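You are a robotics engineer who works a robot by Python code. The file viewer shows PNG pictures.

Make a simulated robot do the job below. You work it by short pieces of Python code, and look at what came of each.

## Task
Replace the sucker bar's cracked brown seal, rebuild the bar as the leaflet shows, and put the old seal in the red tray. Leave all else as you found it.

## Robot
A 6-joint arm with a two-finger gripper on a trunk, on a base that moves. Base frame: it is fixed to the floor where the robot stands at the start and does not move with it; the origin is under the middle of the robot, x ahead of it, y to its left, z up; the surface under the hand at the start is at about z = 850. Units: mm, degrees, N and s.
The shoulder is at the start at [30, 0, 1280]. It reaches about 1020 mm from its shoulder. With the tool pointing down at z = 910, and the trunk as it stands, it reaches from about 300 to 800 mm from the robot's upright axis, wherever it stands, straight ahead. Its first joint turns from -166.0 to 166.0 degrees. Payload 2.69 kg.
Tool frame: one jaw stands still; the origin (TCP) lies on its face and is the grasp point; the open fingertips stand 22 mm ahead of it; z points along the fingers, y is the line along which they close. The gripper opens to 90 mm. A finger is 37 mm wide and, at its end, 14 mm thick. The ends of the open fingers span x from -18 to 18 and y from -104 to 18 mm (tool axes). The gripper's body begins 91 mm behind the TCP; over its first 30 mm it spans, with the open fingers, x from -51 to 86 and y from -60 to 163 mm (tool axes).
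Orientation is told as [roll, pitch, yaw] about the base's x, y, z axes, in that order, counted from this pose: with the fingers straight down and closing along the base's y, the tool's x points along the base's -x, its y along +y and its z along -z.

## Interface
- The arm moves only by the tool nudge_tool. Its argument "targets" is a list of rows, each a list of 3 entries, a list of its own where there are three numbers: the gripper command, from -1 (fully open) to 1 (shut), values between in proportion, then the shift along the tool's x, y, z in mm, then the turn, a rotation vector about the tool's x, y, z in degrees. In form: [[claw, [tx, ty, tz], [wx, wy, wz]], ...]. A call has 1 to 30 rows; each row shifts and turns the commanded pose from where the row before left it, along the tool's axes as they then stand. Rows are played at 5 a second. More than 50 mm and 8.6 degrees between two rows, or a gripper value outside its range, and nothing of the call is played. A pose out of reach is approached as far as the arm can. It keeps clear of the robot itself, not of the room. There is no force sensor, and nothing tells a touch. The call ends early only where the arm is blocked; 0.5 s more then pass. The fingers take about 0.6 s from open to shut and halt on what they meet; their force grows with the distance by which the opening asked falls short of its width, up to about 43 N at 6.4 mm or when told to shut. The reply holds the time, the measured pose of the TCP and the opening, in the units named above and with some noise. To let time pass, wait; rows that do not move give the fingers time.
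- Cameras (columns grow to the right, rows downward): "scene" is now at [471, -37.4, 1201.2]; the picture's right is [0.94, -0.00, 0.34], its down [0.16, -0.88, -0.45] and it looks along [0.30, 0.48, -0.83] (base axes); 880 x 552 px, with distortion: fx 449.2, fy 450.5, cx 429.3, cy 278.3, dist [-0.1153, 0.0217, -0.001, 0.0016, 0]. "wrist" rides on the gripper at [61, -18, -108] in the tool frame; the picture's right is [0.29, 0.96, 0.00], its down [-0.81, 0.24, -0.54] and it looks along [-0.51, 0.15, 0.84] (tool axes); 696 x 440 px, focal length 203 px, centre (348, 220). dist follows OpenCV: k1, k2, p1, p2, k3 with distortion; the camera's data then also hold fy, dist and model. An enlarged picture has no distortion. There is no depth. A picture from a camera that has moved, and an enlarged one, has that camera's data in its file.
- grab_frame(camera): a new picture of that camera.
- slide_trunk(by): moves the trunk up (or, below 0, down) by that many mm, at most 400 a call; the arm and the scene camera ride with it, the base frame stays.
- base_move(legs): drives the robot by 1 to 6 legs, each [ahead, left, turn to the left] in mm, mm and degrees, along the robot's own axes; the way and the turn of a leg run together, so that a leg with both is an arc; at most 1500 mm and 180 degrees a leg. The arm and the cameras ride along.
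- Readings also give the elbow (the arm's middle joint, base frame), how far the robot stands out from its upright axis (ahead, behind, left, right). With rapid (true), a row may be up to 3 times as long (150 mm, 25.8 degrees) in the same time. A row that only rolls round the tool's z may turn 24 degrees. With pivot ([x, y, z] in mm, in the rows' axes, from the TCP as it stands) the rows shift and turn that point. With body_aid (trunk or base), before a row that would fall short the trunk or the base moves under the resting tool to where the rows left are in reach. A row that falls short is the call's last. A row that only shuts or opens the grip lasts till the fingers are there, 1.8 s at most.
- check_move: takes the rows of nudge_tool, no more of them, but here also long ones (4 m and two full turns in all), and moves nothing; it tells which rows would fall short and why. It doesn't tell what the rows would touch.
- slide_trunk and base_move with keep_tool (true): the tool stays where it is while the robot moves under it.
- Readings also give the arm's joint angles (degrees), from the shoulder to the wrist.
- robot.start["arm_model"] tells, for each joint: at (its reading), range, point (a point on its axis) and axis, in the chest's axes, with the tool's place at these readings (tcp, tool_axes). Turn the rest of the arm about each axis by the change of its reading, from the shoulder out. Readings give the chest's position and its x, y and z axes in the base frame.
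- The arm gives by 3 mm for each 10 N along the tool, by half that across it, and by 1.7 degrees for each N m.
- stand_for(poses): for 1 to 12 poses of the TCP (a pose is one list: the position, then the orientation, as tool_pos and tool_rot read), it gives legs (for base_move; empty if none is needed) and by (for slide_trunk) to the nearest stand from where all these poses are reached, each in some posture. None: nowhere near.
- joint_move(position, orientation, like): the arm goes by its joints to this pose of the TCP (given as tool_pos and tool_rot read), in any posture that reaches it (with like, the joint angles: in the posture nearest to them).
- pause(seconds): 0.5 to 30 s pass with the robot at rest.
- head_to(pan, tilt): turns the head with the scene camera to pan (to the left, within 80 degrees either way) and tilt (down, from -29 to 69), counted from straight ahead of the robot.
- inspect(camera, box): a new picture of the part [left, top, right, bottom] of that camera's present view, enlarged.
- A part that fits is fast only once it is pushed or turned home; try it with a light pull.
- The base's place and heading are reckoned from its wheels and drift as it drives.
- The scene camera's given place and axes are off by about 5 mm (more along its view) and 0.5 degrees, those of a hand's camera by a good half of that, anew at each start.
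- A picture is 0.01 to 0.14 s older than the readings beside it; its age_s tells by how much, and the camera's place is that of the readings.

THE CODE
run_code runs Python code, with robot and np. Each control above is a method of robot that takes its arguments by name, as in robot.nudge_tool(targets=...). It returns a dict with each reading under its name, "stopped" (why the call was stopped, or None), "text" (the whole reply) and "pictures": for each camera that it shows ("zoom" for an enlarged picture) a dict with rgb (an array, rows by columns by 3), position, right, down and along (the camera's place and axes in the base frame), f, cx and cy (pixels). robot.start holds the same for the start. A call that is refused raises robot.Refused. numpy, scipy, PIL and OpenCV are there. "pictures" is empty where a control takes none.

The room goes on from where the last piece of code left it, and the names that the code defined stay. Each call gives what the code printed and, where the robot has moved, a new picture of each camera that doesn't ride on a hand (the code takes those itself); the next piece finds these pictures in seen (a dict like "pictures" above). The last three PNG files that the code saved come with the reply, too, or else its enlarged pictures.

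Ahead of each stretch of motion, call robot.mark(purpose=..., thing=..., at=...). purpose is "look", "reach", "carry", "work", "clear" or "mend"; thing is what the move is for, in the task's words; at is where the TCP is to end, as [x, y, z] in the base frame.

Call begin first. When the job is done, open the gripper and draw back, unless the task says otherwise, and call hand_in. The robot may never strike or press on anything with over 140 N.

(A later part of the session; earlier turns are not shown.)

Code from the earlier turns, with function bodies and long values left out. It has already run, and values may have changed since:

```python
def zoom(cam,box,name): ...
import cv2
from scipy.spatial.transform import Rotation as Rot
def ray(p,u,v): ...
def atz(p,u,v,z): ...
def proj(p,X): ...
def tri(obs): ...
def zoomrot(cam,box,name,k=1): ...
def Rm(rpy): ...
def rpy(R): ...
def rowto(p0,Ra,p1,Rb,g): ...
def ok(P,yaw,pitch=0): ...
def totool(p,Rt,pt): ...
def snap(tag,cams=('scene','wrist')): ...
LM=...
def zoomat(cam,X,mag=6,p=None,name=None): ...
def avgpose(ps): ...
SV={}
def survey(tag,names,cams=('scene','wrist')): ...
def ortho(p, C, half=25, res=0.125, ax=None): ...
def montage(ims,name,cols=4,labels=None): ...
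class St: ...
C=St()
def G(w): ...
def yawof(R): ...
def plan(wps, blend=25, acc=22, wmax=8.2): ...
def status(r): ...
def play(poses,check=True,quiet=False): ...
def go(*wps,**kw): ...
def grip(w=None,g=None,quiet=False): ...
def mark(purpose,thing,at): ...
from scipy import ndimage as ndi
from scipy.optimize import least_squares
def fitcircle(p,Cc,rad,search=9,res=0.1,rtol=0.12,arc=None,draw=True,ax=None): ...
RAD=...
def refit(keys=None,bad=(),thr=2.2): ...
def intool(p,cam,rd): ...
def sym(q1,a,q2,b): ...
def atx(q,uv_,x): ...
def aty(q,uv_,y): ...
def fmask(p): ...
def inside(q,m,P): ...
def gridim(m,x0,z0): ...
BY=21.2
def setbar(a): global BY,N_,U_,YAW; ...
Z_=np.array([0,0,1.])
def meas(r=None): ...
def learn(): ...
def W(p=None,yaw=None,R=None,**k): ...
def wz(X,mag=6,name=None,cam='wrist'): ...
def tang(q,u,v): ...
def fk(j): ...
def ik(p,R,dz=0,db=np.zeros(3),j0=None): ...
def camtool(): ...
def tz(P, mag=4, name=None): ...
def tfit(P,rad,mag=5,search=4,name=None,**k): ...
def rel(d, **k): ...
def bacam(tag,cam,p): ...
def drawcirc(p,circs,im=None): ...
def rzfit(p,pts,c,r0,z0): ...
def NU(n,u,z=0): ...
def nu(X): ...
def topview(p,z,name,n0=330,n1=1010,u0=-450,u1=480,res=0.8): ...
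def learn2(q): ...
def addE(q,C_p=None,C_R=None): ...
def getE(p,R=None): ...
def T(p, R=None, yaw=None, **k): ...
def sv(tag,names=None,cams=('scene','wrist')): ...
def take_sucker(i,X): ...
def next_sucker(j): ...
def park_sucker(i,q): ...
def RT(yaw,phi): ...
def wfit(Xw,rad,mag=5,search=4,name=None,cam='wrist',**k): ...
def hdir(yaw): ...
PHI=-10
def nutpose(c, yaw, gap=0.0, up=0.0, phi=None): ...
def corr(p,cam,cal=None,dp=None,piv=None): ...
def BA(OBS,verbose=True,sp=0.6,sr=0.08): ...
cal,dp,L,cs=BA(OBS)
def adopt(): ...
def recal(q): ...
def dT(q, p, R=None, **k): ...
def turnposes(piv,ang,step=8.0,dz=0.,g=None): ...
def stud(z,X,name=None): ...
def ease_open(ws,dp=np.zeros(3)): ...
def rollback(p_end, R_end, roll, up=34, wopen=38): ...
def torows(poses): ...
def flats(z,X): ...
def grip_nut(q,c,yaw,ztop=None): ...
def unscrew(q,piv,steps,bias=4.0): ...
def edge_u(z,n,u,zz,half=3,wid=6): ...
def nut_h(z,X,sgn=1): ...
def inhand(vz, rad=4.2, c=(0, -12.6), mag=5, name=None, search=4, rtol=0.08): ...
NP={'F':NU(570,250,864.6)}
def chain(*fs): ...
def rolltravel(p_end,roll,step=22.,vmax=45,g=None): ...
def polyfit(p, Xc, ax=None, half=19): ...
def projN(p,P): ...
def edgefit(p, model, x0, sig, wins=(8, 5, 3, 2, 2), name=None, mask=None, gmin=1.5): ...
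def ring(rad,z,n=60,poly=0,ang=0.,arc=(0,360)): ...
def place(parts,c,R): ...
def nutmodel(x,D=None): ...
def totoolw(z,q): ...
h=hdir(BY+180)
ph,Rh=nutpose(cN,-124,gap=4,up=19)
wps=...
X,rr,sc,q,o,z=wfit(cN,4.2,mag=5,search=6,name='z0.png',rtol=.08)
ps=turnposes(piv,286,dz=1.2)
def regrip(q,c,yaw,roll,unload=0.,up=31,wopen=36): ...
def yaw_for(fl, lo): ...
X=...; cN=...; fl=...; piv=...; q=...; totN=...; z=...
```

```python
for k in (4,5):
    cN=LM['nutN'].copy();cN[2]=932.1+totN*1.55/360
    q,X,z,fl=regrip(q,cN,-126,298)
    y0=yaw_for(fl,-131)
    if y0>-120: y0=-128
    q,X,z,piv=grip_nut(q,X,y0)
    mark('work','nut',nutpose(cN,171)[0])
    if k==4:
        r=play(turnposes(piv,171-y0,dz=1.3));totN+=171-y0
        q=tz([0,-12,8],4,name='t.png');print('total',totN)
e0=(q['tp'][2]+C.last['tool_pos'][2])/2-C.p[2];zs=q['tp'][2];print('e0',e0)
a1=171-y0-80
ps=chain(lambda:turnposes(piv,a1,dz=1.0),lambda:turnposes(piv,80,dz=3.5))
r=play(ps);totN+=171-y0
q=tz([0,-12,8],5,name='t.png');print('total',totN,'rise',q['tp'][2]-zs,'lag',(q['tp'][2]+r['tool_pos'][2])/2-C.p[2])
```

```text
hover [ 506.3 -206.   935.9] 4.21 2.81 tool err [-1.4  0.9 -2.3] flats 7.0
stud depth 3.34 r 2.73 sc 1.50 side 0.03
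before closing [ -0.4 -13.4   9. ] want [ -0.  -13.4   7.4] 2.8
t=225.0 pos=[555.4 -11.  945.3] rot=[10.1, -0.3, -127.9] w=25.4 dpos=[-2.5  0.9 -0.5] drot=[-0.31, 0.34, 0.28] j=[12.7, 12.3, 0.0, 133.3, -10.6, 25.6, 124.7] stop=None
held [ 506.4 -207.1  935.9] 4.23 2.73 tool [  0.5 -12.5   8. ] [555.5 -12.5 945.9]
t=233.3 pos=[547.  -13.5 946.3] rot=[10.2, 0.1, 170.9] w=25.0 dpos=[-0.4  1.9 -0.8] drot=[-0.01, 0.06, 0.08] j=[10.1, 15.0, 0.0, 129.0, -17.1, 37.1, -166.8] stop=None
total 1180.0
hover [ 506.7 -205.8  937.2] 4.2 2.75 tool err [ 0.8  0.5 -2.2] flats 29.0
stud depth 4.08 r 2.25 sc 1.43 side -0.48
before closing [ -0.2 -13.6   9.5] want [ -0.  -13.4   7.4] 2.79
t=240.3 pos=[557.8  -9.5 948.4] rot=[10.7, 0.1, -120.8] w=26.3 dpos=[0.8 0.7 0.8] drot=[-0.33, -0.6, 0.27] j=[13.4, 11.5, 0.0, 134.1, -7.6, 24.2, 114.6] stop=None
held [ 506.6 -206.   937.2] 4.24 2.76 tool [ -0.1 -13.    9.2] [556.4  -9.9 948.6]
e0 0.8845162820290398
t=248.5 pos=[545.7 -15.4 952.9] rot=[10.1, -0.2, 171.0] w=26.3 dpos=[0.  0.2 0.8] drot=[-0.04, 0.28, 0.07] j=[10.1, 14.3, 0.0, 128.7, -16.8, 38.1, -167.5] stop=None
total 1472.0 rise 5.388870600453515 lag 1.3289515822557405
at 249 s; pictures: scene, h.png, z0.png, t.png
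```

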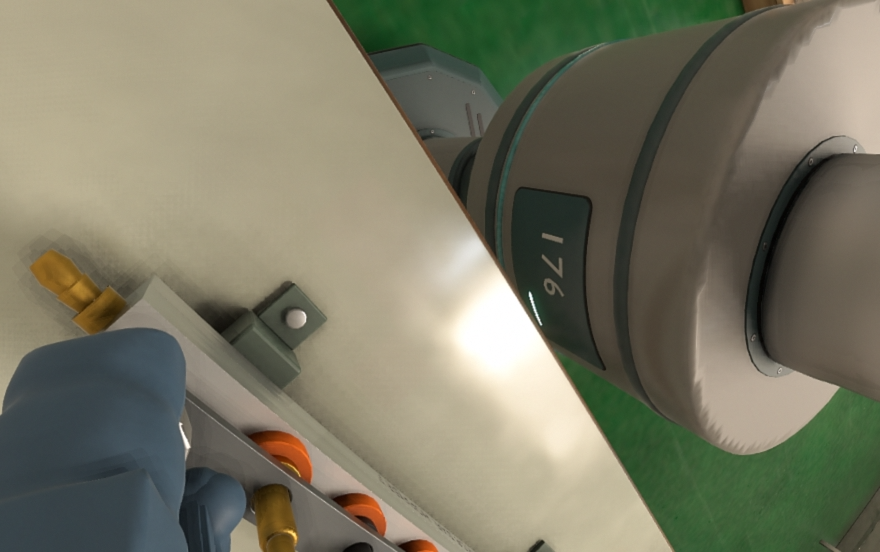

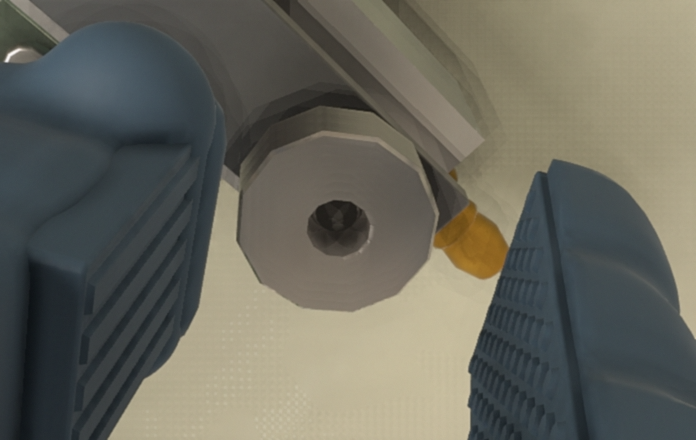

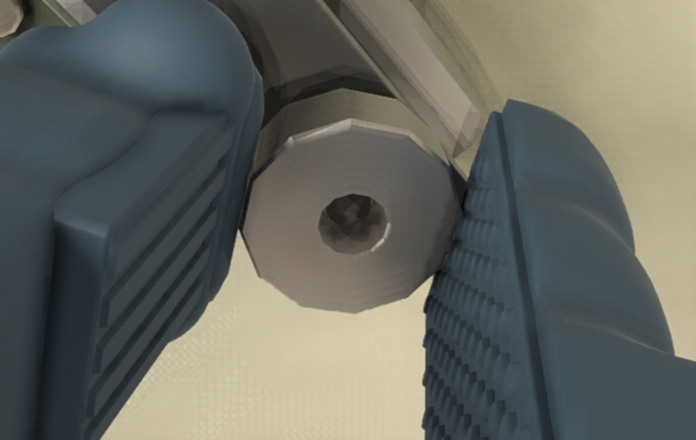

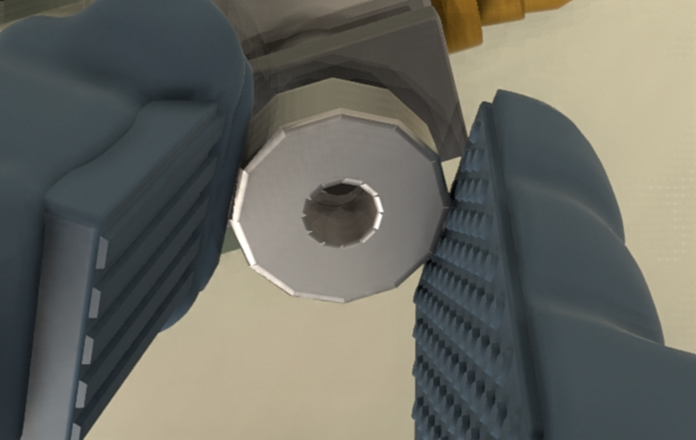

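```python
addE(q)
def nutin(vz=8.,name=None,tilt=None):
    q=tz([0,-12.6,vz],5,name);m=ndi.binary_dilation(fmask(q),iterations=4)
    R=q['tR'];a=R.T@np.array([1.,0,0]);b=R.T@np.array([0,1.,0])
    X,rr,o,sc=fitcircle(q,np.array([0,-12.6,vz]),4.3,search=4,ax=(a,b),rtol=.08)
    dn=R.T@(-Z_);t0=[-np.degrees(np.arcsin(dn[1])),np.degrees(np.arcsin(dn[0]))] if tilt is None else tilt
    best=None
    for an in(0,8,15,22):
        x,e,n=edgefit(q,nutmodel,[*X,*t0,an],[2,2,2,5,4,15],wins=(5,4,3,2,2),mask=m)
        if best is None or e<best[1]: best=(x,e,n)
    x,e,n=edgefit(q,nutmodel,best[0],[2,2,2,5,4,15],wins=(2,2),mask=m,name='fit.png')
    print('nut in hand',np.round(x,1),'level would be',np.round(t0,1),'res',round(e,2),n)
    return x,q
NP['N']=NU(570,-300,864.6);Rp=RT(160,PHI)
mark('carry','nut',NP['N']-Rp@[0,-12.6,9])
go(dict(p=C.p+Z_*15,v=8),quiet=True)
x,q=nutin(9.2);v=x[:3].copy()
NN=dict(lifted=q,x=x)
pp=NP['N']-Rp@v
go(dT(q,q['tp']*.35+pp*.65+Z_*42,RT(163,PHI),b=30),dT(q,pp+Z_*14,Rp,b=8),dT(q,pp+Z_*4,v=7))
q=tz([0,-12.6,9],5,'z1.png');print(nu(q['tp']+q['tR']@v));addE(q)
```

```text
nut in hand [  0.3 -13.3   7.9   7.1   2.   -1.3] level would be [10.2  0.1] res 0.65 176
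t=251.1 pos=[637.3 -78.5 877.7] rot=[10.0, 0.0, 159.9] w=26.3 dpos=[ 1.5  1.  -0.8] drot=[-0.14, 0.28, -0.11] j=[15.7, 33.3, 0.0, 111.5, -16.6, 37.0, -161.8] stop=None
[ 569.9 -299.4  867.4]
at 251 s; pictures: scene, fit.png, z1.png
```

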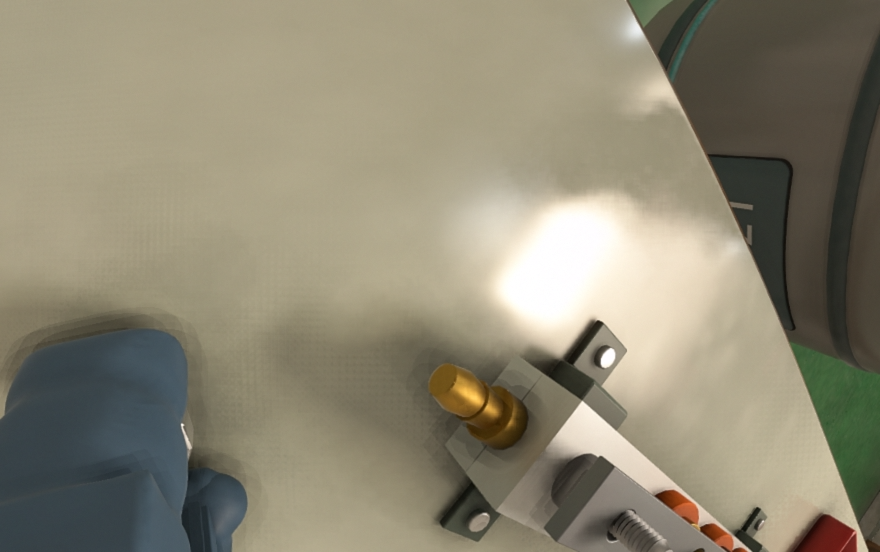

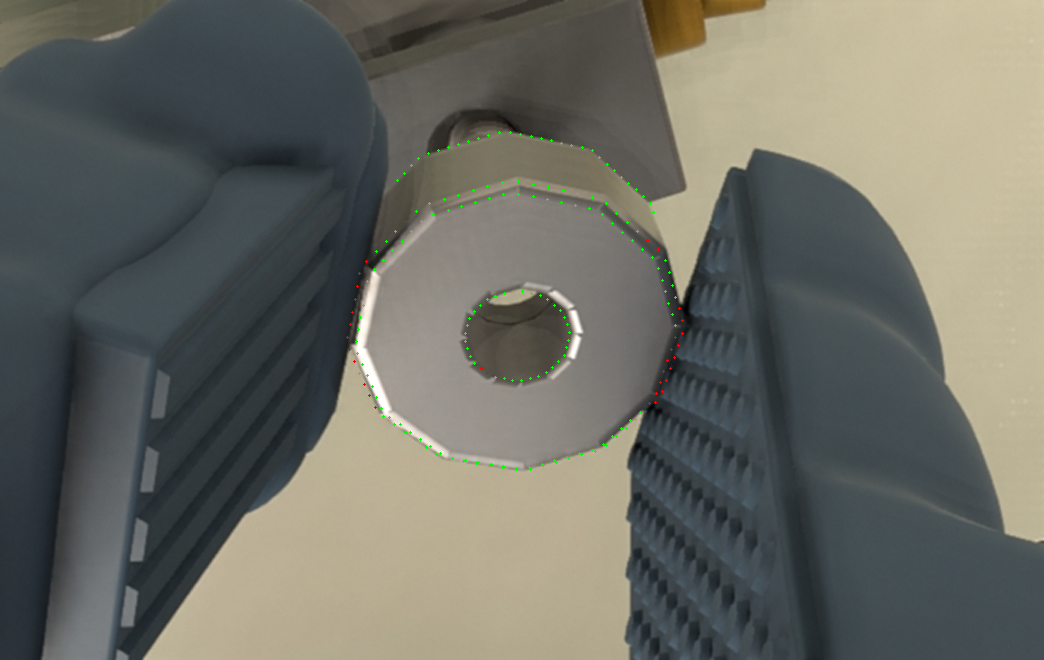

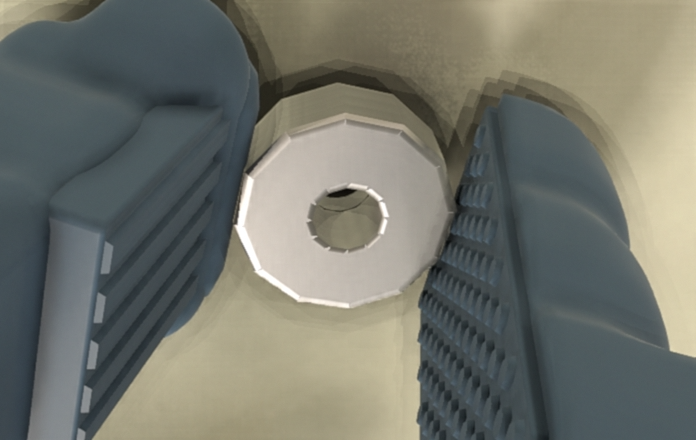

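```python
go(dict(p=C.p-Z_*2.4,v=3))
mark('clear','nut',q['tp']+Z_*60)
ease_open([21,25,28,33])
X,rr,sc,q,o,z=wfit(NP['N'],4.2,mag=5,search=4,rtol=.08);print('parked',nu(X),rr,sc,q['tR'].T@(X-q['tp']),q['tp']-C.p);NP['N']=X.copy()
NB=508.1;UC=-31.4;SU={1:88.6,2:40.6,3:-7.4,4:-55.4,5:-103.4,6:-151.4}
PS=-19
def strippose(n,u,ztop,gap=0.,up=0.,yaw=None,depth=8.0):
    yaw=YAW if yaw is None else yaw;R=RT(yaw,PS)
    return NU(n,u,ztop+up)+(10.7+gap)*hdir(yaw)-R@[0,0,22-depth/np.cos(np.radians(PS))],R
ph,Rh=strippose(NB,UC,918.3,gap=5,up=20)
h=hdir(160)
mark('reach','strip',strippose(NB,UC,918.3)[0])
go(dict(p=C.p+h*3+Z_*4,v=8,b=2),dict(p=C.p+h*5+Z_*30,b=10),T(NU(550,-255,992),R=RT(148,-12),b=40),T(ph+Z_*42-U_*12,R=RT(YAW+2,PS),w=36,b=25),T(ph,R=Rh,v=15))
q=tz([0,-15,30],2.2,'z0.png');addE(q);print(q['tp']-ph,rpy(q['tR']),rpy(Rh))
```

```text
t=251.5 pos=[635.2 -78.8 875.9] rot=[9.9, 0.0, 160.0] w=26.3 dpos=[-0.6  0.7 -0.2] drot=[-0.05, 0.24, -0.01] j=[15.8, 33.5, 0.0, 111.5, -16.6, 36.9, -161.9] stop=None
parked [ 569.5 -297.9  864.6] 4.710942637095569 2.6917297491671555 [ -1.3 -14.    8.7] [ 0.5  1.1 -0.5]
t=255.9 pos=[475.  155.1 950.7] rot=[19.3, -0.1, 111.7] w=35.1 dpos=[ 0.9  2.  -0.4] drot=[0.0, 0.43, 0.11] j=[-12.6, 15.5, 0.0, 129.4, -3.4, 54.1, -96.3] stop=None
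[2.3 0.8 0.3] [ 19.2  -0.3 111.7] [ 19.    0.  111.7]
at 256 s; pictures: scene, z0.png
```

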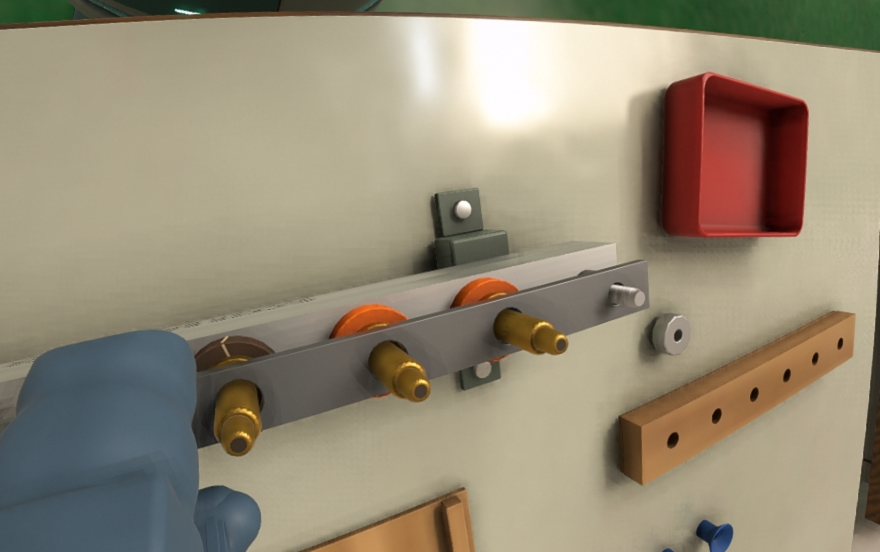

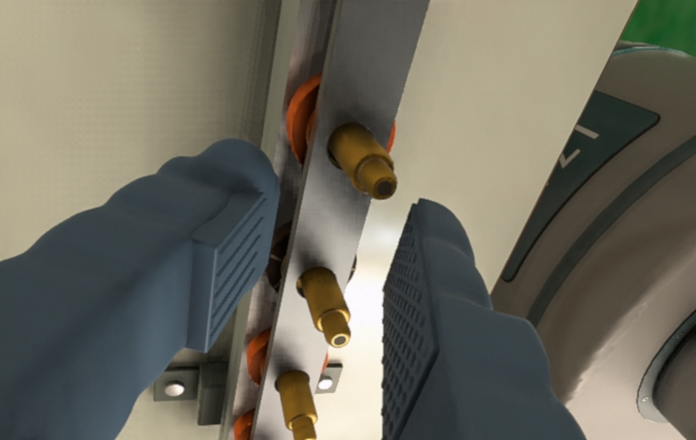

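```python
def gridov(im,half,res,step=5):
    im=np.ascontiguousarray(im).copy();hx,hy=half
    for a in np.arange(-np.floor(hx/step)*step,hx,step): cv2.line(im,(int((a+hx)/res),0),(int((a+hx)/res),6 if a else 999),(0,255,0),1)
    for a in np.arange(-np.floor(hy/step)*step,hy,step): cv2.line(im,(0,int((a+hy)/res)),(6 if a else 9999,int((a+hy)/res)),(0,255,0),1)
    return im
def edges_n(z,n,u,zz,cands,wid=4,half=2.5,res=0.05):
    out=[]
    for c in cands:
        im=ortho(z,NU(n+c,u,zz),(half,wid),res,ax=(N_,U_)).astype(float).mean(0)
        g=np.linalg.norm(ndi.gaussian_filter1d(im,2,order=1,axis=0),axis=1);k=g[4:-4].argmax()+4
        out.append(round(n+c-half+k*res,2))
    return out
ims=[]
for u in(-55.4,-31.4,-7.4,16,64,143.6):
    z=wz(NU(NB,u,918.3),6)
    ims.append(gridov(ortho(z,NU(NB,u,918.3),(18,18),0.1,ax=(N_,U_)),(18,18),.1))
montage(ims,'m1.png',3)
ims=[]
for i in(4,3,2,1):
    X,rr,sc,q,o,z=wfit(NU(NB,SU[i],948.4),2.1,mag=6,search=3,rtol=.15,res=.05);print(i,nu(X),round(rr,2),round(sc,2));ims.append(o)
for n in('boltFL','boltFR'):
    X,rr,sc,q,o,z=wfit(LM[n],4.6,mag=6,search=3);print(n,nu(X-LM[n]),round(rr,2),round(sc,2));ims.append(o)
montage(ims,'m2.png',6)
```

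```text
4 [508.6 -54.9 948.4] 2.38 2.06
3 [508.4  -7.3 948.4] 1.9 2.82
2 [508.8  40.7 948.4] 1.88 2.83
1 [508.6  89.2 948.4] 1.86 2.76
boltFL [0.4 0.8 0. ] 4.25 2.83
boltFR [0.7 0.7 0. ] 4.71 2.77
at 256 s; pictures: m1.png, m2.png
```

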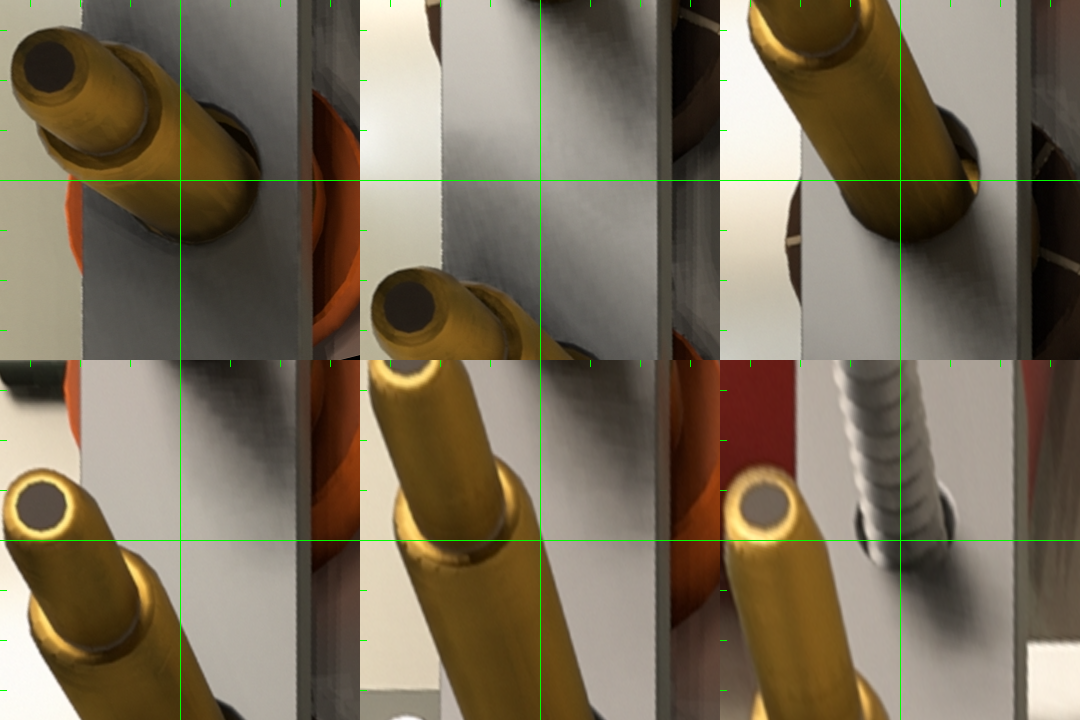

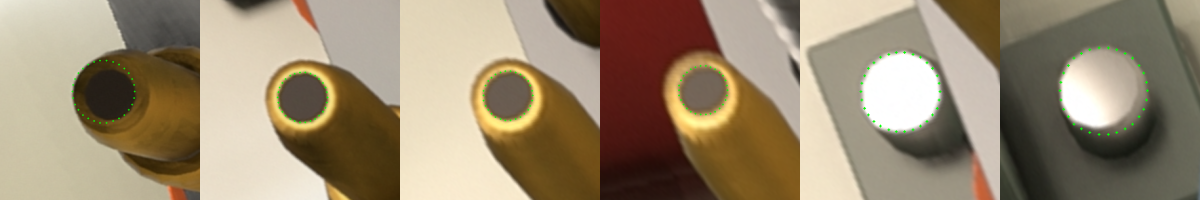

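```python
pg,Rg=strippose(509.0,-31.2,918.3,gap=0.5,depth=8.2);pa,_=strippose(509.0,-31.2,918.3,gap=3.2,depth=8.2)
mark('reach','strip',pg)
go(dT(q,pa,Rg,w=31,v=10,b=2),dT(q,pg,w=28,v=3))
def barpose(tips=(3,2,1),bolts=('boltFL','boltFR'),verbose=True):
    # offset of the known bar landmarks as this wrist picture's pose data sees them (true tool pose = given - offset)
    obs=[]
    for i in tips:
        Xw=NU(NB,SU[i],948.4);X,rr,sc,q,o,z=wfit(Xw,1.9,mag=6,search=3,rtol=.1,res=.05)
        if sc>2.5: obs.append((Xw,z['position'],X,0.3))
    for n in bolts:
        z=wz(LM[n],6);X,rr,o,sc=fitcircle(z,LM[n],RAD[n],search=3,rtol=.06)
        if sc>2.5: obs.append((LM[n],z['position'],X,0.3))
    def f(d): return np.r_[np.concatenate([np.cross(P+d-o,(X-o)/np.linalg.norm(X-o))/s for P,o,X,s in obs]),d/1.0]
    d=least_squares(f,np.zeros(3)).x if obs else np.zeros(3)
    if verbose: print('landmark offset',nu(d),len(obs))
    return d
d=barpose()
q=tz([0,-12,16],3.5,'z0.png');print('tool err',nu(q['tp']-pg),'fixed tip',nu(q['tp']+q['tR']@[0,0,22]-d))
z=wz(NU(NB,-31.4,918.3),6);print(edges_n(z,509,-31.4,918.3,[10.7]))
```

```text
t=257.5 pos=[476.7 155.7 930.7] rot=[19.0, 0.4, 111.6] w=27.7 dpos=[-0.   1.2  0.1] drot=[-0.15, 0.29, -0.01] j=[-12.9, 17.8, 0.0, 130.1, -4.0, 50.8, -95.3] stop=None
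landmark offset [ 1.5 -0.1 -0.4] 4
tool err [-0.7 -0.5  0.6] fixed tip [492.7 -31.8 911. ]
[np.float64(520.75)]
at 258 s; pictures: scene, z0.png
```

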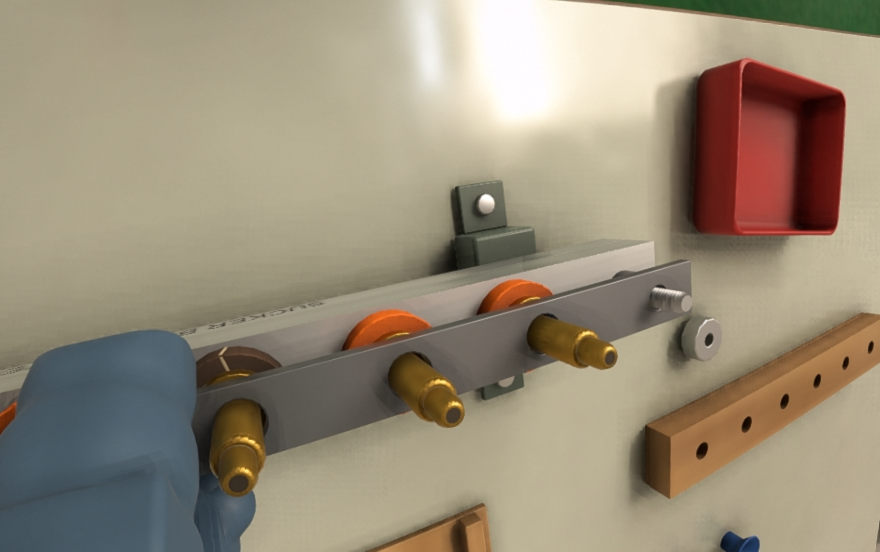

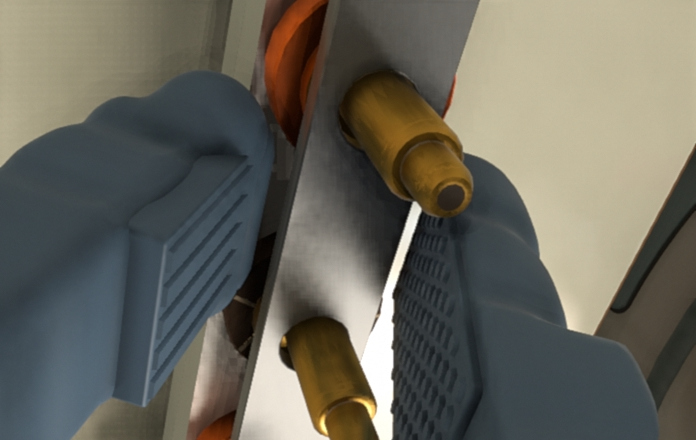

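```python
sh=N_*2.8-Z_*0.9+U_*0.4
play([(C.p+sh*.6,C.R,C.g),(C.p+sh,C.R,G(24)),(C.p+sh,C.R,G(20)),(C.p+sh,C.R,1.0),(C.p+sh,C.R,1.0)],check=False)
d=barpose()
q=tz([0,-12,16],3.5,'z0.png');print('fixed tip',nu(q['tp']+q['tR']@[0,0,22]-d))
ST=dict(cmd=(C.p.copy(),C.R.copy()),q=q,d=d,tp=q['tp']-d,tR=q['tR'])
ST['views']=[tz(q['tR'].T@(NU(NB,u,918.3)-q['tp']),6) for u in(-103,-55,-31,-7,40,88,143)]
ST['scene']=[wz(NU(NB,u,918.3),6,cam='scene') for u in(-7,40,88,143)]
```

```text
t=259.2 pos=[478.5 157.  930.2] rot=[19.2, 0.4, 111.7] w=20.7 dpos=[-0.7  1.1  0.5] drot=[-0.23, 0.47, 0.09] j=[-13.1, 18.3, 0.0, 129.6, -4.0, 51.0, -95.2] stop=None
landmark offset [ 0.7  0.2 -0.9] 4
fixed tip [495.6 -31.9 910.9]
at 259 s; pictures: scene, z0.png
```

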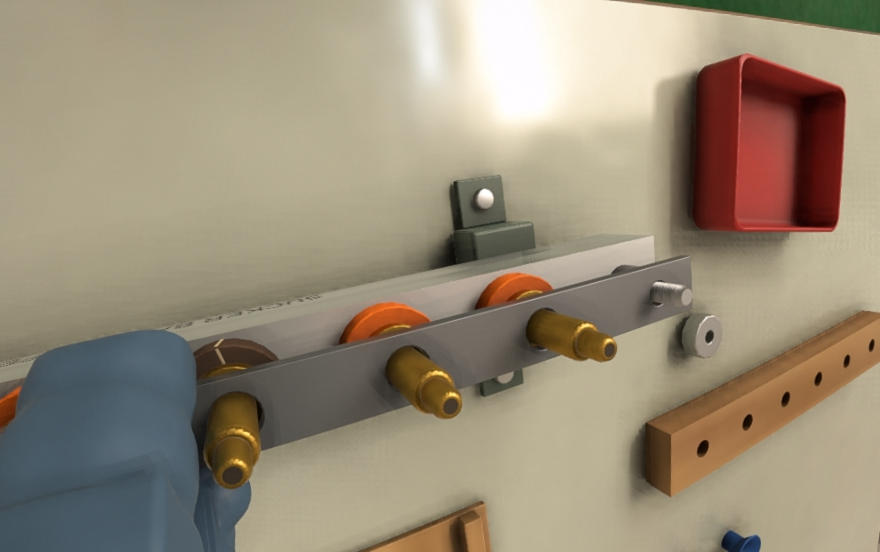

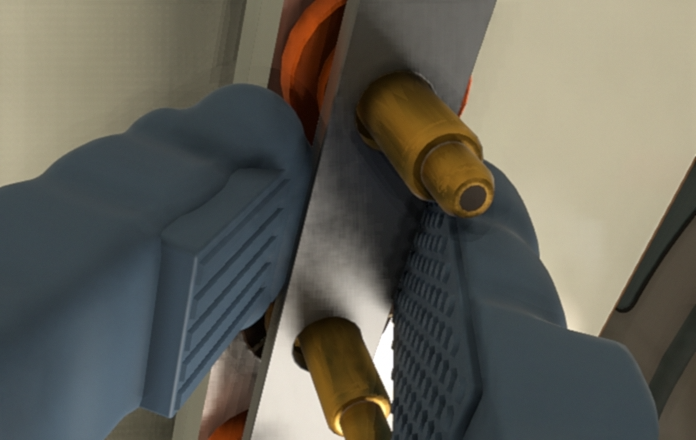

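```python
mark('work','strip',q['tp']+Z_*42)
go(dict(p=C.p+Z_*12,v=4))
d=barpose()
q=tz([0,-12,16],2.5,'z0.png');print('fixed tip',nu(q['tp']+q['tR']@[0,0,22]-d))
z=wz(NU(NB,70,925),2.6,'a.png',cam='scene')
```

```text
t=260.2 pos=[479.1 155.9 941.9] rot=[19.2, 0.4, 111.7] w=20.7 dpos=[-0.1 -0.   0.2] drot=[-0.23, 0.47, 0.09] j=[-12.9, 17.0, 0.0, 129.1, -4.0, 52.8, -95.5] stop=None
landmark offset [-0.7  0.9 -0.8] 4
fixed tip [495.6 -32.9 921.9]
at 260 s; pictures: scene, z0.png, a.png
```

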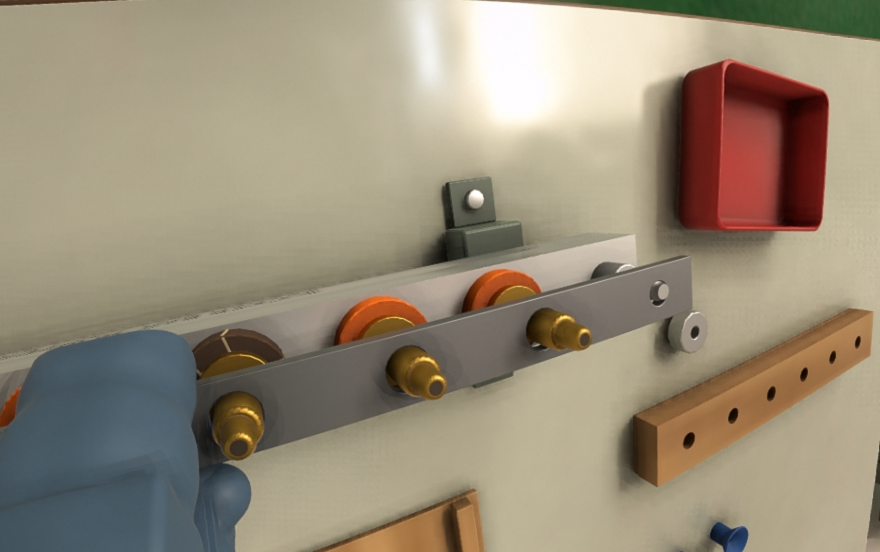

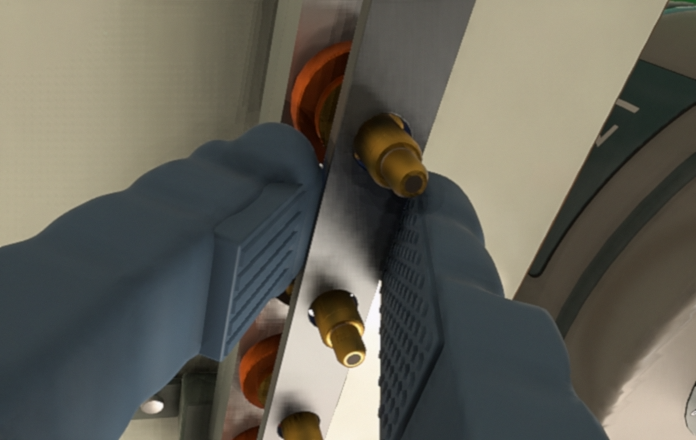

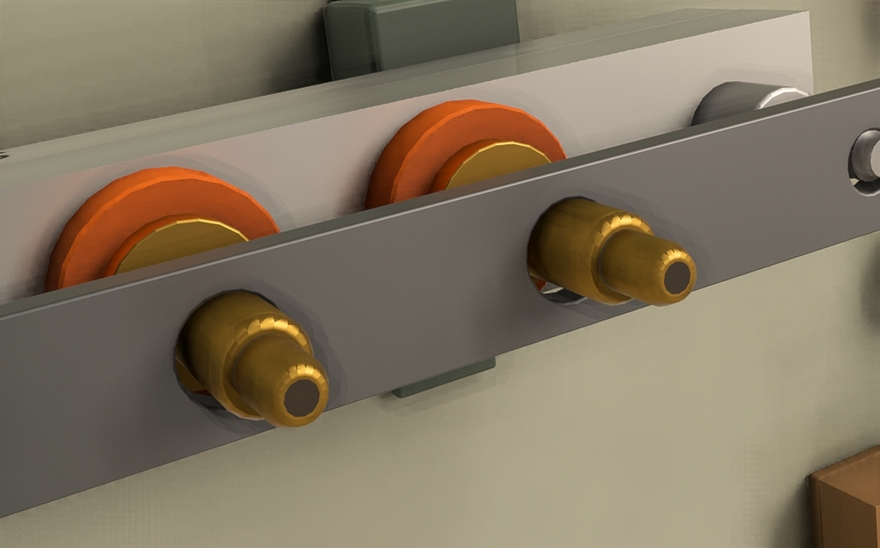

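```python
go(dict(p=C.p+Z_*31,v=5))
d=barpose(tips=(4,3,2,1))
q=tz([0,-12,16],1.6,'z0.png');print('fixed tip',nu(q['tp']+q['tR']@[0,0,22]-d));addE(q)
ST['up']=dict(cmd=(C.p.copy(),C.R.copy()),q=q,d=d)
# the rest, from here
zr=wz(NU(660,80,862),5,'a.png',cam='scene')
zr2=wz(NU(660,-30,862),2,'b.png')
```

```text
t=262.1 pos=[480.7 157.9 972.1] rot=[19.2, 0.4, 111.7] w=20.7 dpos=[ 1.5  2.  -0.6] drot=[-0.23, 0.47, 0.09] j=[-13.0, 13.4, 0.0, 127.6, -3.7, 57.9, -95.7] stop=None
landmark offset [0. 0. 0.] 0
fixed tip [496.7 -30.5 953.1]
at 262 s; pictures: scene, z0.png, a.png, b.png
```

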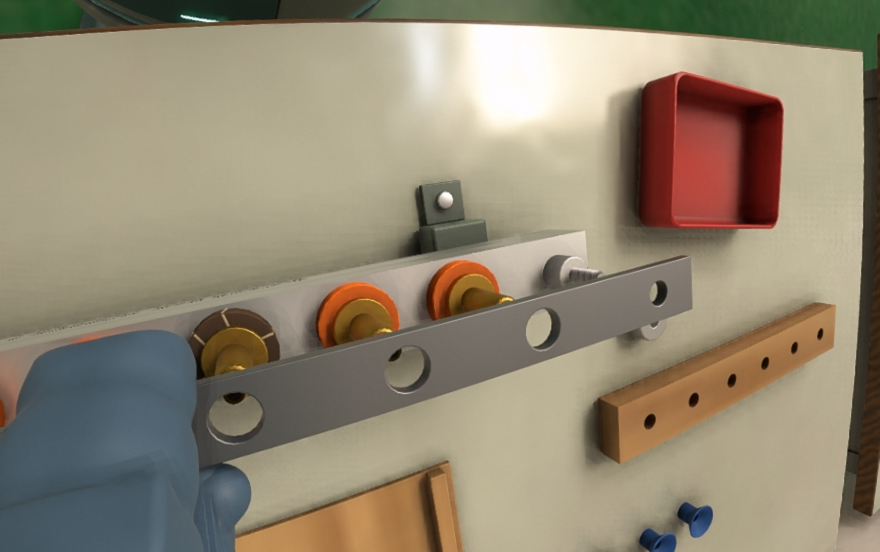

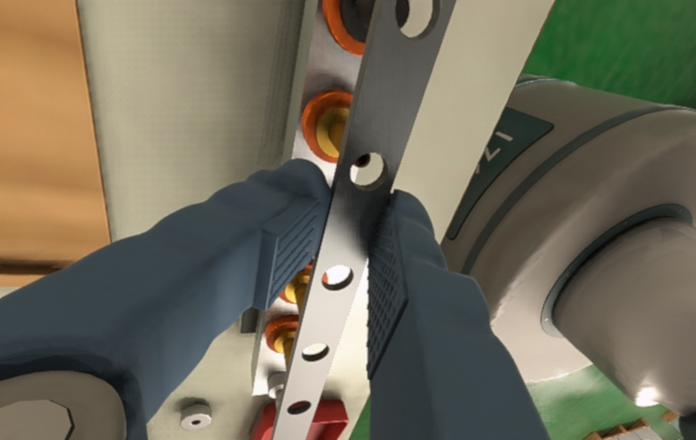

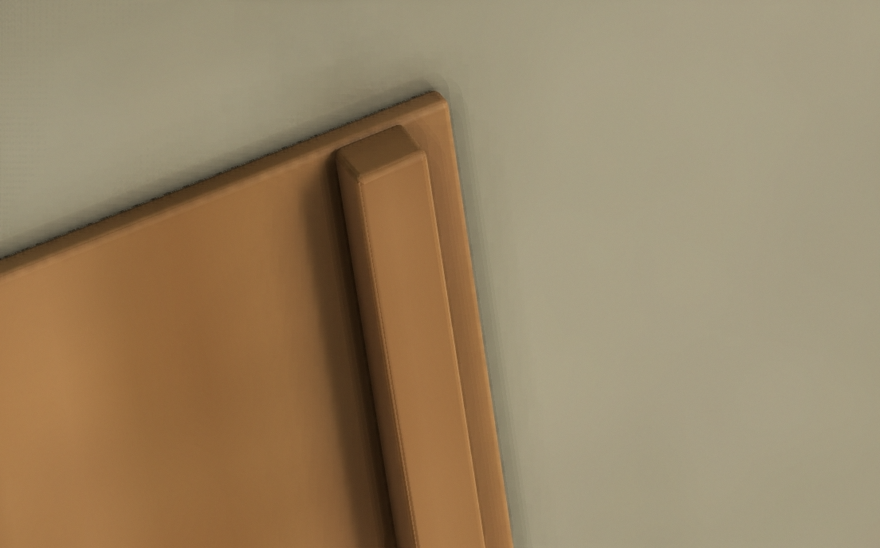

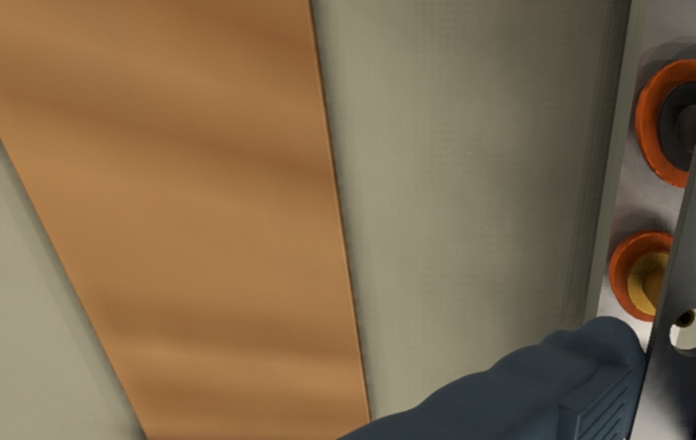

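```python
def upz(p,b,t,zb):
    P=atz(p,*b,zb);o,d=ray(p,*t);s=(P-o)[:2]@d[:2]/(d[:2]@d[:2]);return o+d*s
B=upz(zr,(434,90),(444,99),850.6);print('board top',nu(B))
for b,t in[((336,152),(359,182)),((400,125),(425,152))]: print('rail top',nu(upz(zr,b,t,B[2])))
Ac=cs[('A','scene')] if ('A','scene') in cs else None
print('rail by two views',nu(tri([(zr,359,182),(corr(SV[('A','scene')]['full'],'scene'),516,212)])[0]))
HX=np.array([-175,-120,-72,-24,24,72,120,175.])
def stripmodel(x,holes=(0,1,2,3,4,5),edges=True,hr=7.1):
    # tool-frame model: x along the strip, z down; x[3:6] turn in degrees
    R=Rot.from_euler('xyz',x[3:6],degrees=True).as_matrix();parts=[]
    for k in holes:
        a,b=ring(hr if 0<k<7 else 4.9,0,40);parts.append((a+[HX[k],0,0],b))
    if edges:
        xs=np.arange(-190,90,2.)
        for y,zz in[(10.8,0),(-10.8,0),(-11,4)]: parts.append((np.c_[xs,y+0*xs,zz+0*xs],np.c_[1+0*xs,0*xs,0*xs]))
    return place(parts,x[:3],R)
def multifit(ps,model,x0,sig,wins=(8,5,3,2,2),names=None,masks=None,gmin=1.5):
    ims=[ndi.gaussian_filter(p['rgb'].astype(float),(1,1,0)) for p in ps];x=np.array(x0,float);x0=x.copy();sig=np.array(sig,float)
    for w in wins:
        P,Tn=model(x);D=[]
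        for j,(p,im) in enumerate(zip(ps,ims)):
            H,Wd=im.shape[:2];a=projN(p,P)
            idx=np.where((a[:,0]>w+2)&(a[:,0]<Wd-w-2)&(a[:,1]>w+2)&(a[:,1]<H-w-2)&((P-p['position'])@p['along']>10))[0]
            if masks is not None: idx=idx[~masks[j][a[idx,1].astype(int),a[idx,0].astype(int)]]
            if not len(idx): continue
            a=a[idx];t=projN(p,P[idx]+Tn[idx]*0.1)-a;t/=np.linalg.norm(t,axis=1)[:,None];n=np.c_[-t[:,1],t[:,0]]
            s=np.arange(-w-1,w+1.01,.25);xy=a[:,None]+s[None,:,None]*n[:,None]
            v=np.stack([ndi.map_coordinates(im[...,c],[xy[...,1],xy[...,0]],order=1,mode='nearest') for c in range(3)],-1)
            g=np.linalg.norm(v[:,4:]-v[:,:-4],axis=-1);ss=s[2:-2];k=(g*np.exp(-(ss/(1.5*w))**2)).argmax(1);gi=g[np.arange(len(k)),k]
            ok=(gi>gmin)&(k>0)&(k<len(ss)-1)
            D.append((p,idx[ok],(a+ss[k][:,None]*n)[ok],n[ok],np.sqrt(np.clip(gi,0,10)/10)[ok]))
        def f(y):
            Pm=model(y)[0];return np.r_[np.concatenate([wt*((projN(p,Pm[i])-e)*n).sum(1)/1.5 for p,i,e,n,wt in D]),(y-x0)/sig]
        sol=least_squares(f,x,loss='cauchy',f_scale=0.8);x=sol.x
    if names:
        out=[]
        for p in ps:
            o=np.ascontiguousarray(p['rgb']).copy();Pm=model(x)[0];Pm=Pm[(Pm-p['position'])@p['along']>10]
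            for u,v_ in projN(p,Pm):
                if abs(u)<2000 and abs(v_)<2000: cv2.circle(o,(int(round(u)),int(round(v_))),1,(0,255,0),-1)
            out.append(o)
        montage(out,names,2)
    return x,float(np.median(np.abs(sol.fun[:-len(x)]))*1.5),len(sol.fun)-len(x)
def stripviews(): return [tz([x,-10,11],m) for x,m in[(60,4),(15,5),(-45,5),(-130,5)]]
def stripfit(vs,x0):
    ms=[ndi.binary_dilation(fmask(v),iterations=4) for v in vs]
    x,e,n=multifit(vs,stripmodel,x0,[3,3,3,8,3,3],wins=(14,10,7,5,3,2,2),names='fit.png',masks=ms);print('strip in hand',np.round(x,2).tolist(),round(e,2),n);return x
v0=ST['tR'].T@(NU(508.3,UC,918.3)-ST['tp']);print(v0)
vs=stripviews();xs=stripfit(vs,[*v0,19,0,0]);ST['x']=xs;ST['vs']=vs
```

```text
board top [618.8  90.5 853.3]
rail top [620.2  74.7 860.7]
rail top [619.9  84.1 860.6]
rail by two views [619.3  74.8 863.3]
[-0.4 -9.6 10.8]
strip in hand [-0.48, -10.0, 9.91, 20.05, -0.28, -0.1] 0.26 679
at 262 s; pictures: fit.png
```

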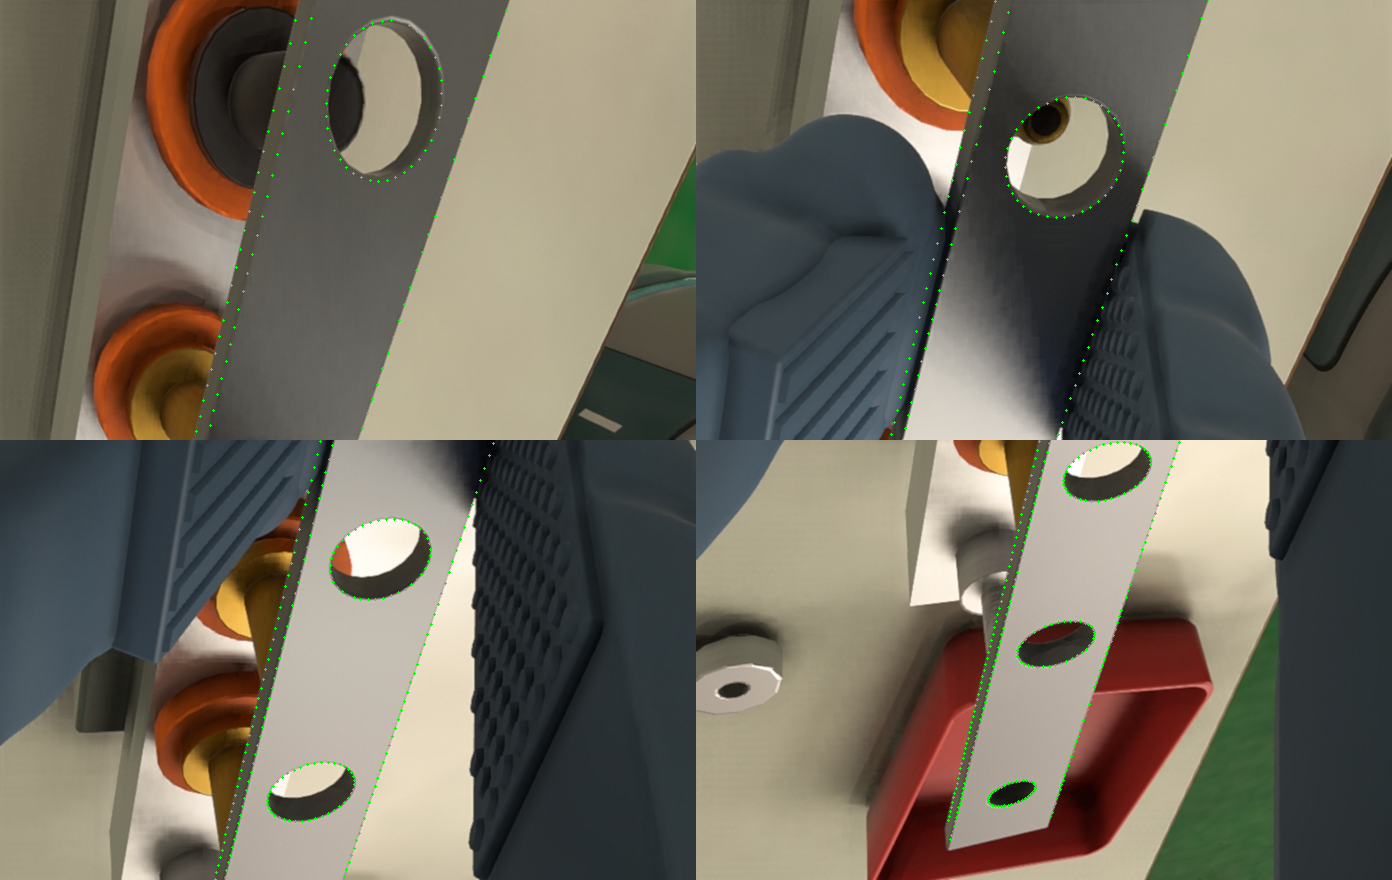

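```python
def Rx_(x): return Rot.from_euler('xyz',x[3:6],degrees=True).as_matrix()
RSW=Rm([0,0,YAW])   # the strip's wanted axes: x along -U, z down
Rt=RSW@Rx_(xs).T;Rt=RT(YAW,PS)@Rot.from_euler('yz',[-xs[4],-xs[5]],degrees=True).as_matrix()
cr=NU(678,UC,866.3);pp=cr-Rt@xs[:3]
mark('carry','strip',pp)
go(dT(q,q['tp']+Z_*6+N_*45,v=25,b=25),dT(q,pp+Z_*60-N_*12,Rt,v=30,b=30),dT(q,pp+Z_*15,v=20,b=6),dT(q,pp+Z_*5,v=6))
q=tz([0,-12,16],1.3,'z0.png');addE(q)
xs2=stripfit(stripviews(),xs)
print('strip centre',nu(q['tp']+q['tR']@xs2[:3]),'ends z',[(q['tp']+q['tR']@(xs2[:3]+Rx_(xs2)@[a,0,0]))[2].round(1) for a in(-110,110)])
zr=wz(NU(678,80,862),5,'a.png',cam='scene')
```

```text
t=264.8 pos=[636.2 218.  883.1] rot=[19.2, 0.4, 111.7] w=20.7 dpos=[0.5 1.4 0.3] drot=[-0.35, 0.51, 0.1] j=[-15.3, 39.6, 0.0, 99.6, -2.8, 59.7, -94.2] stop=None
strip in hand [-0.44, -10.0, 9.95, 20.41, -0.29, -0.09] 0.27 714
strip centre [678.4 -33.3 869.4] ends z [np.float64(869.3), np.float64(869.6)]
at 265 s; pictures: scene, z0.png, fit.png, a.png
```

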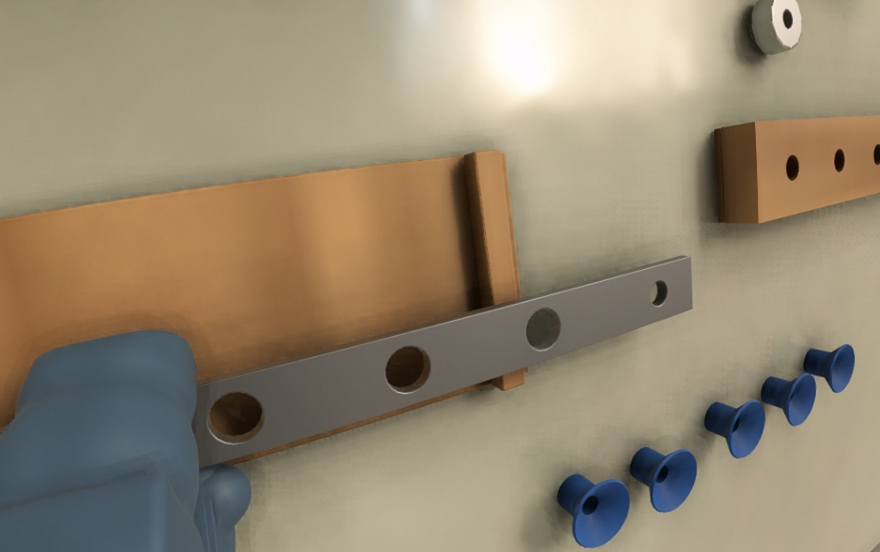

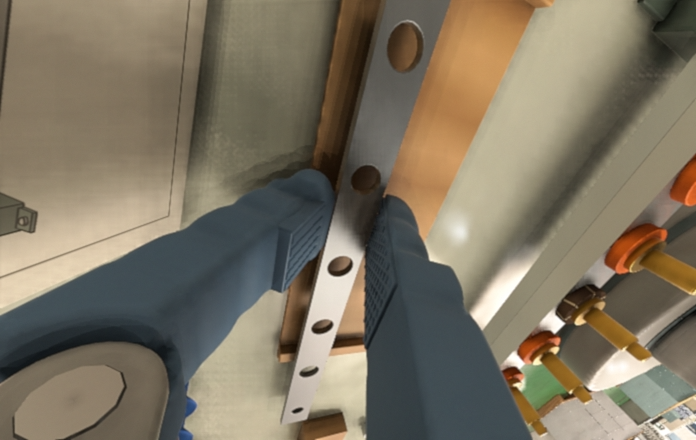

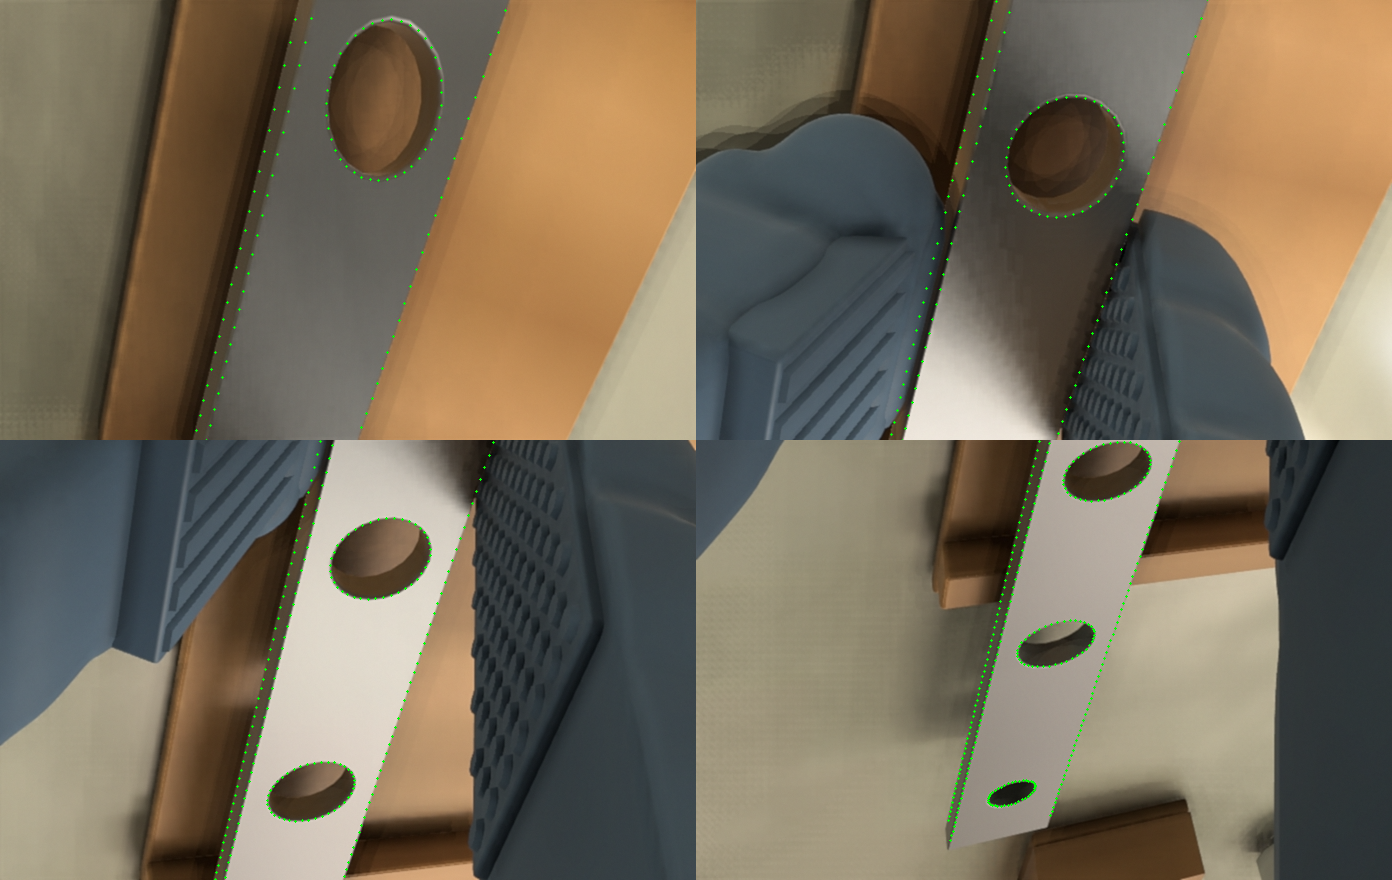

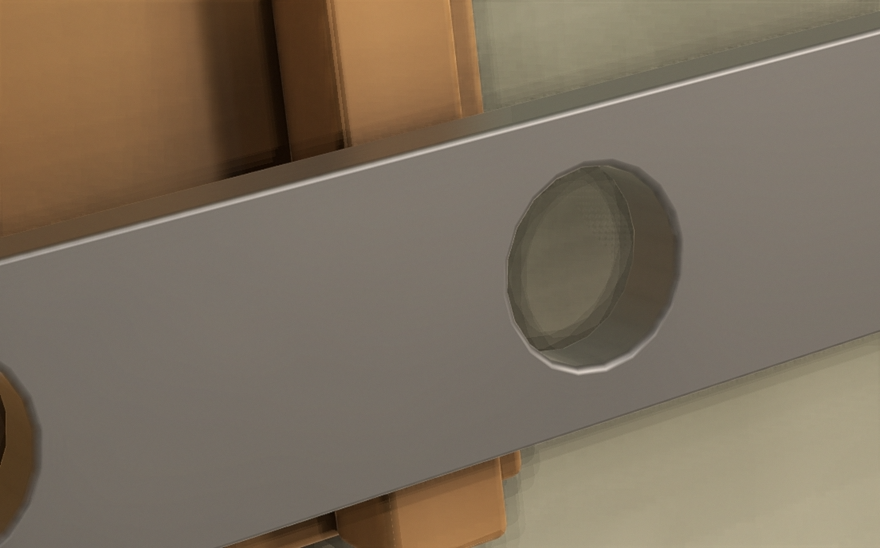

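```python
go(dict(p=C.p-Z_*4.5,v=2))
q=tz([0,-12,16]);print('strip centre',nu(q['tp']+q['tR']@xs2[:3]),q['tp']-C.p)
mark('clear','strip',q['tp']+Z_*60)
ease_open([17,20,23,27])
vs=stripviews();xs3=stripfit(vs,xs2);q=vs[0]
print('parked strip',nu(q['tp']+q['tR']@xs3[:3]),q['tp']-C.p,rpy(q['tR']@Rx_(xs3)))
ST['park']=dict(cmd=(C.p.copy(),C.R.copy()),c=q['tp']+q['tR']@xs3[:3],R=q['tR']@Rx_(xs3),x=xs3,q=q)
zs3=wz(NU(NB,SU[3],925),4,'a.png')
```

```text
t=265.8 pos=[637.  218.8 880.8] rot=[19.2, 0.4, 111.7] w=20.7 dpos=[1.3 2.2 2.5] drot=[-0.35, 0.51, 0.1] j=[-15.4, 39.9, 0.0, 99.4, -2.7, 59.6, -94.1] stop=None
strip centre [676.3 -29.9 867.9] [-1.8  2.8  2.3]
strip in hand [-1.3, -10.75, 8.86, 19.11, -0.03, -0.45] 0.31 750
parked strip [681. -31. 867.] [2.1 2.3 0.6] [ -0.4   0.1 112.1]
at 267 s; pictures: scene, fit.png, a.png
```

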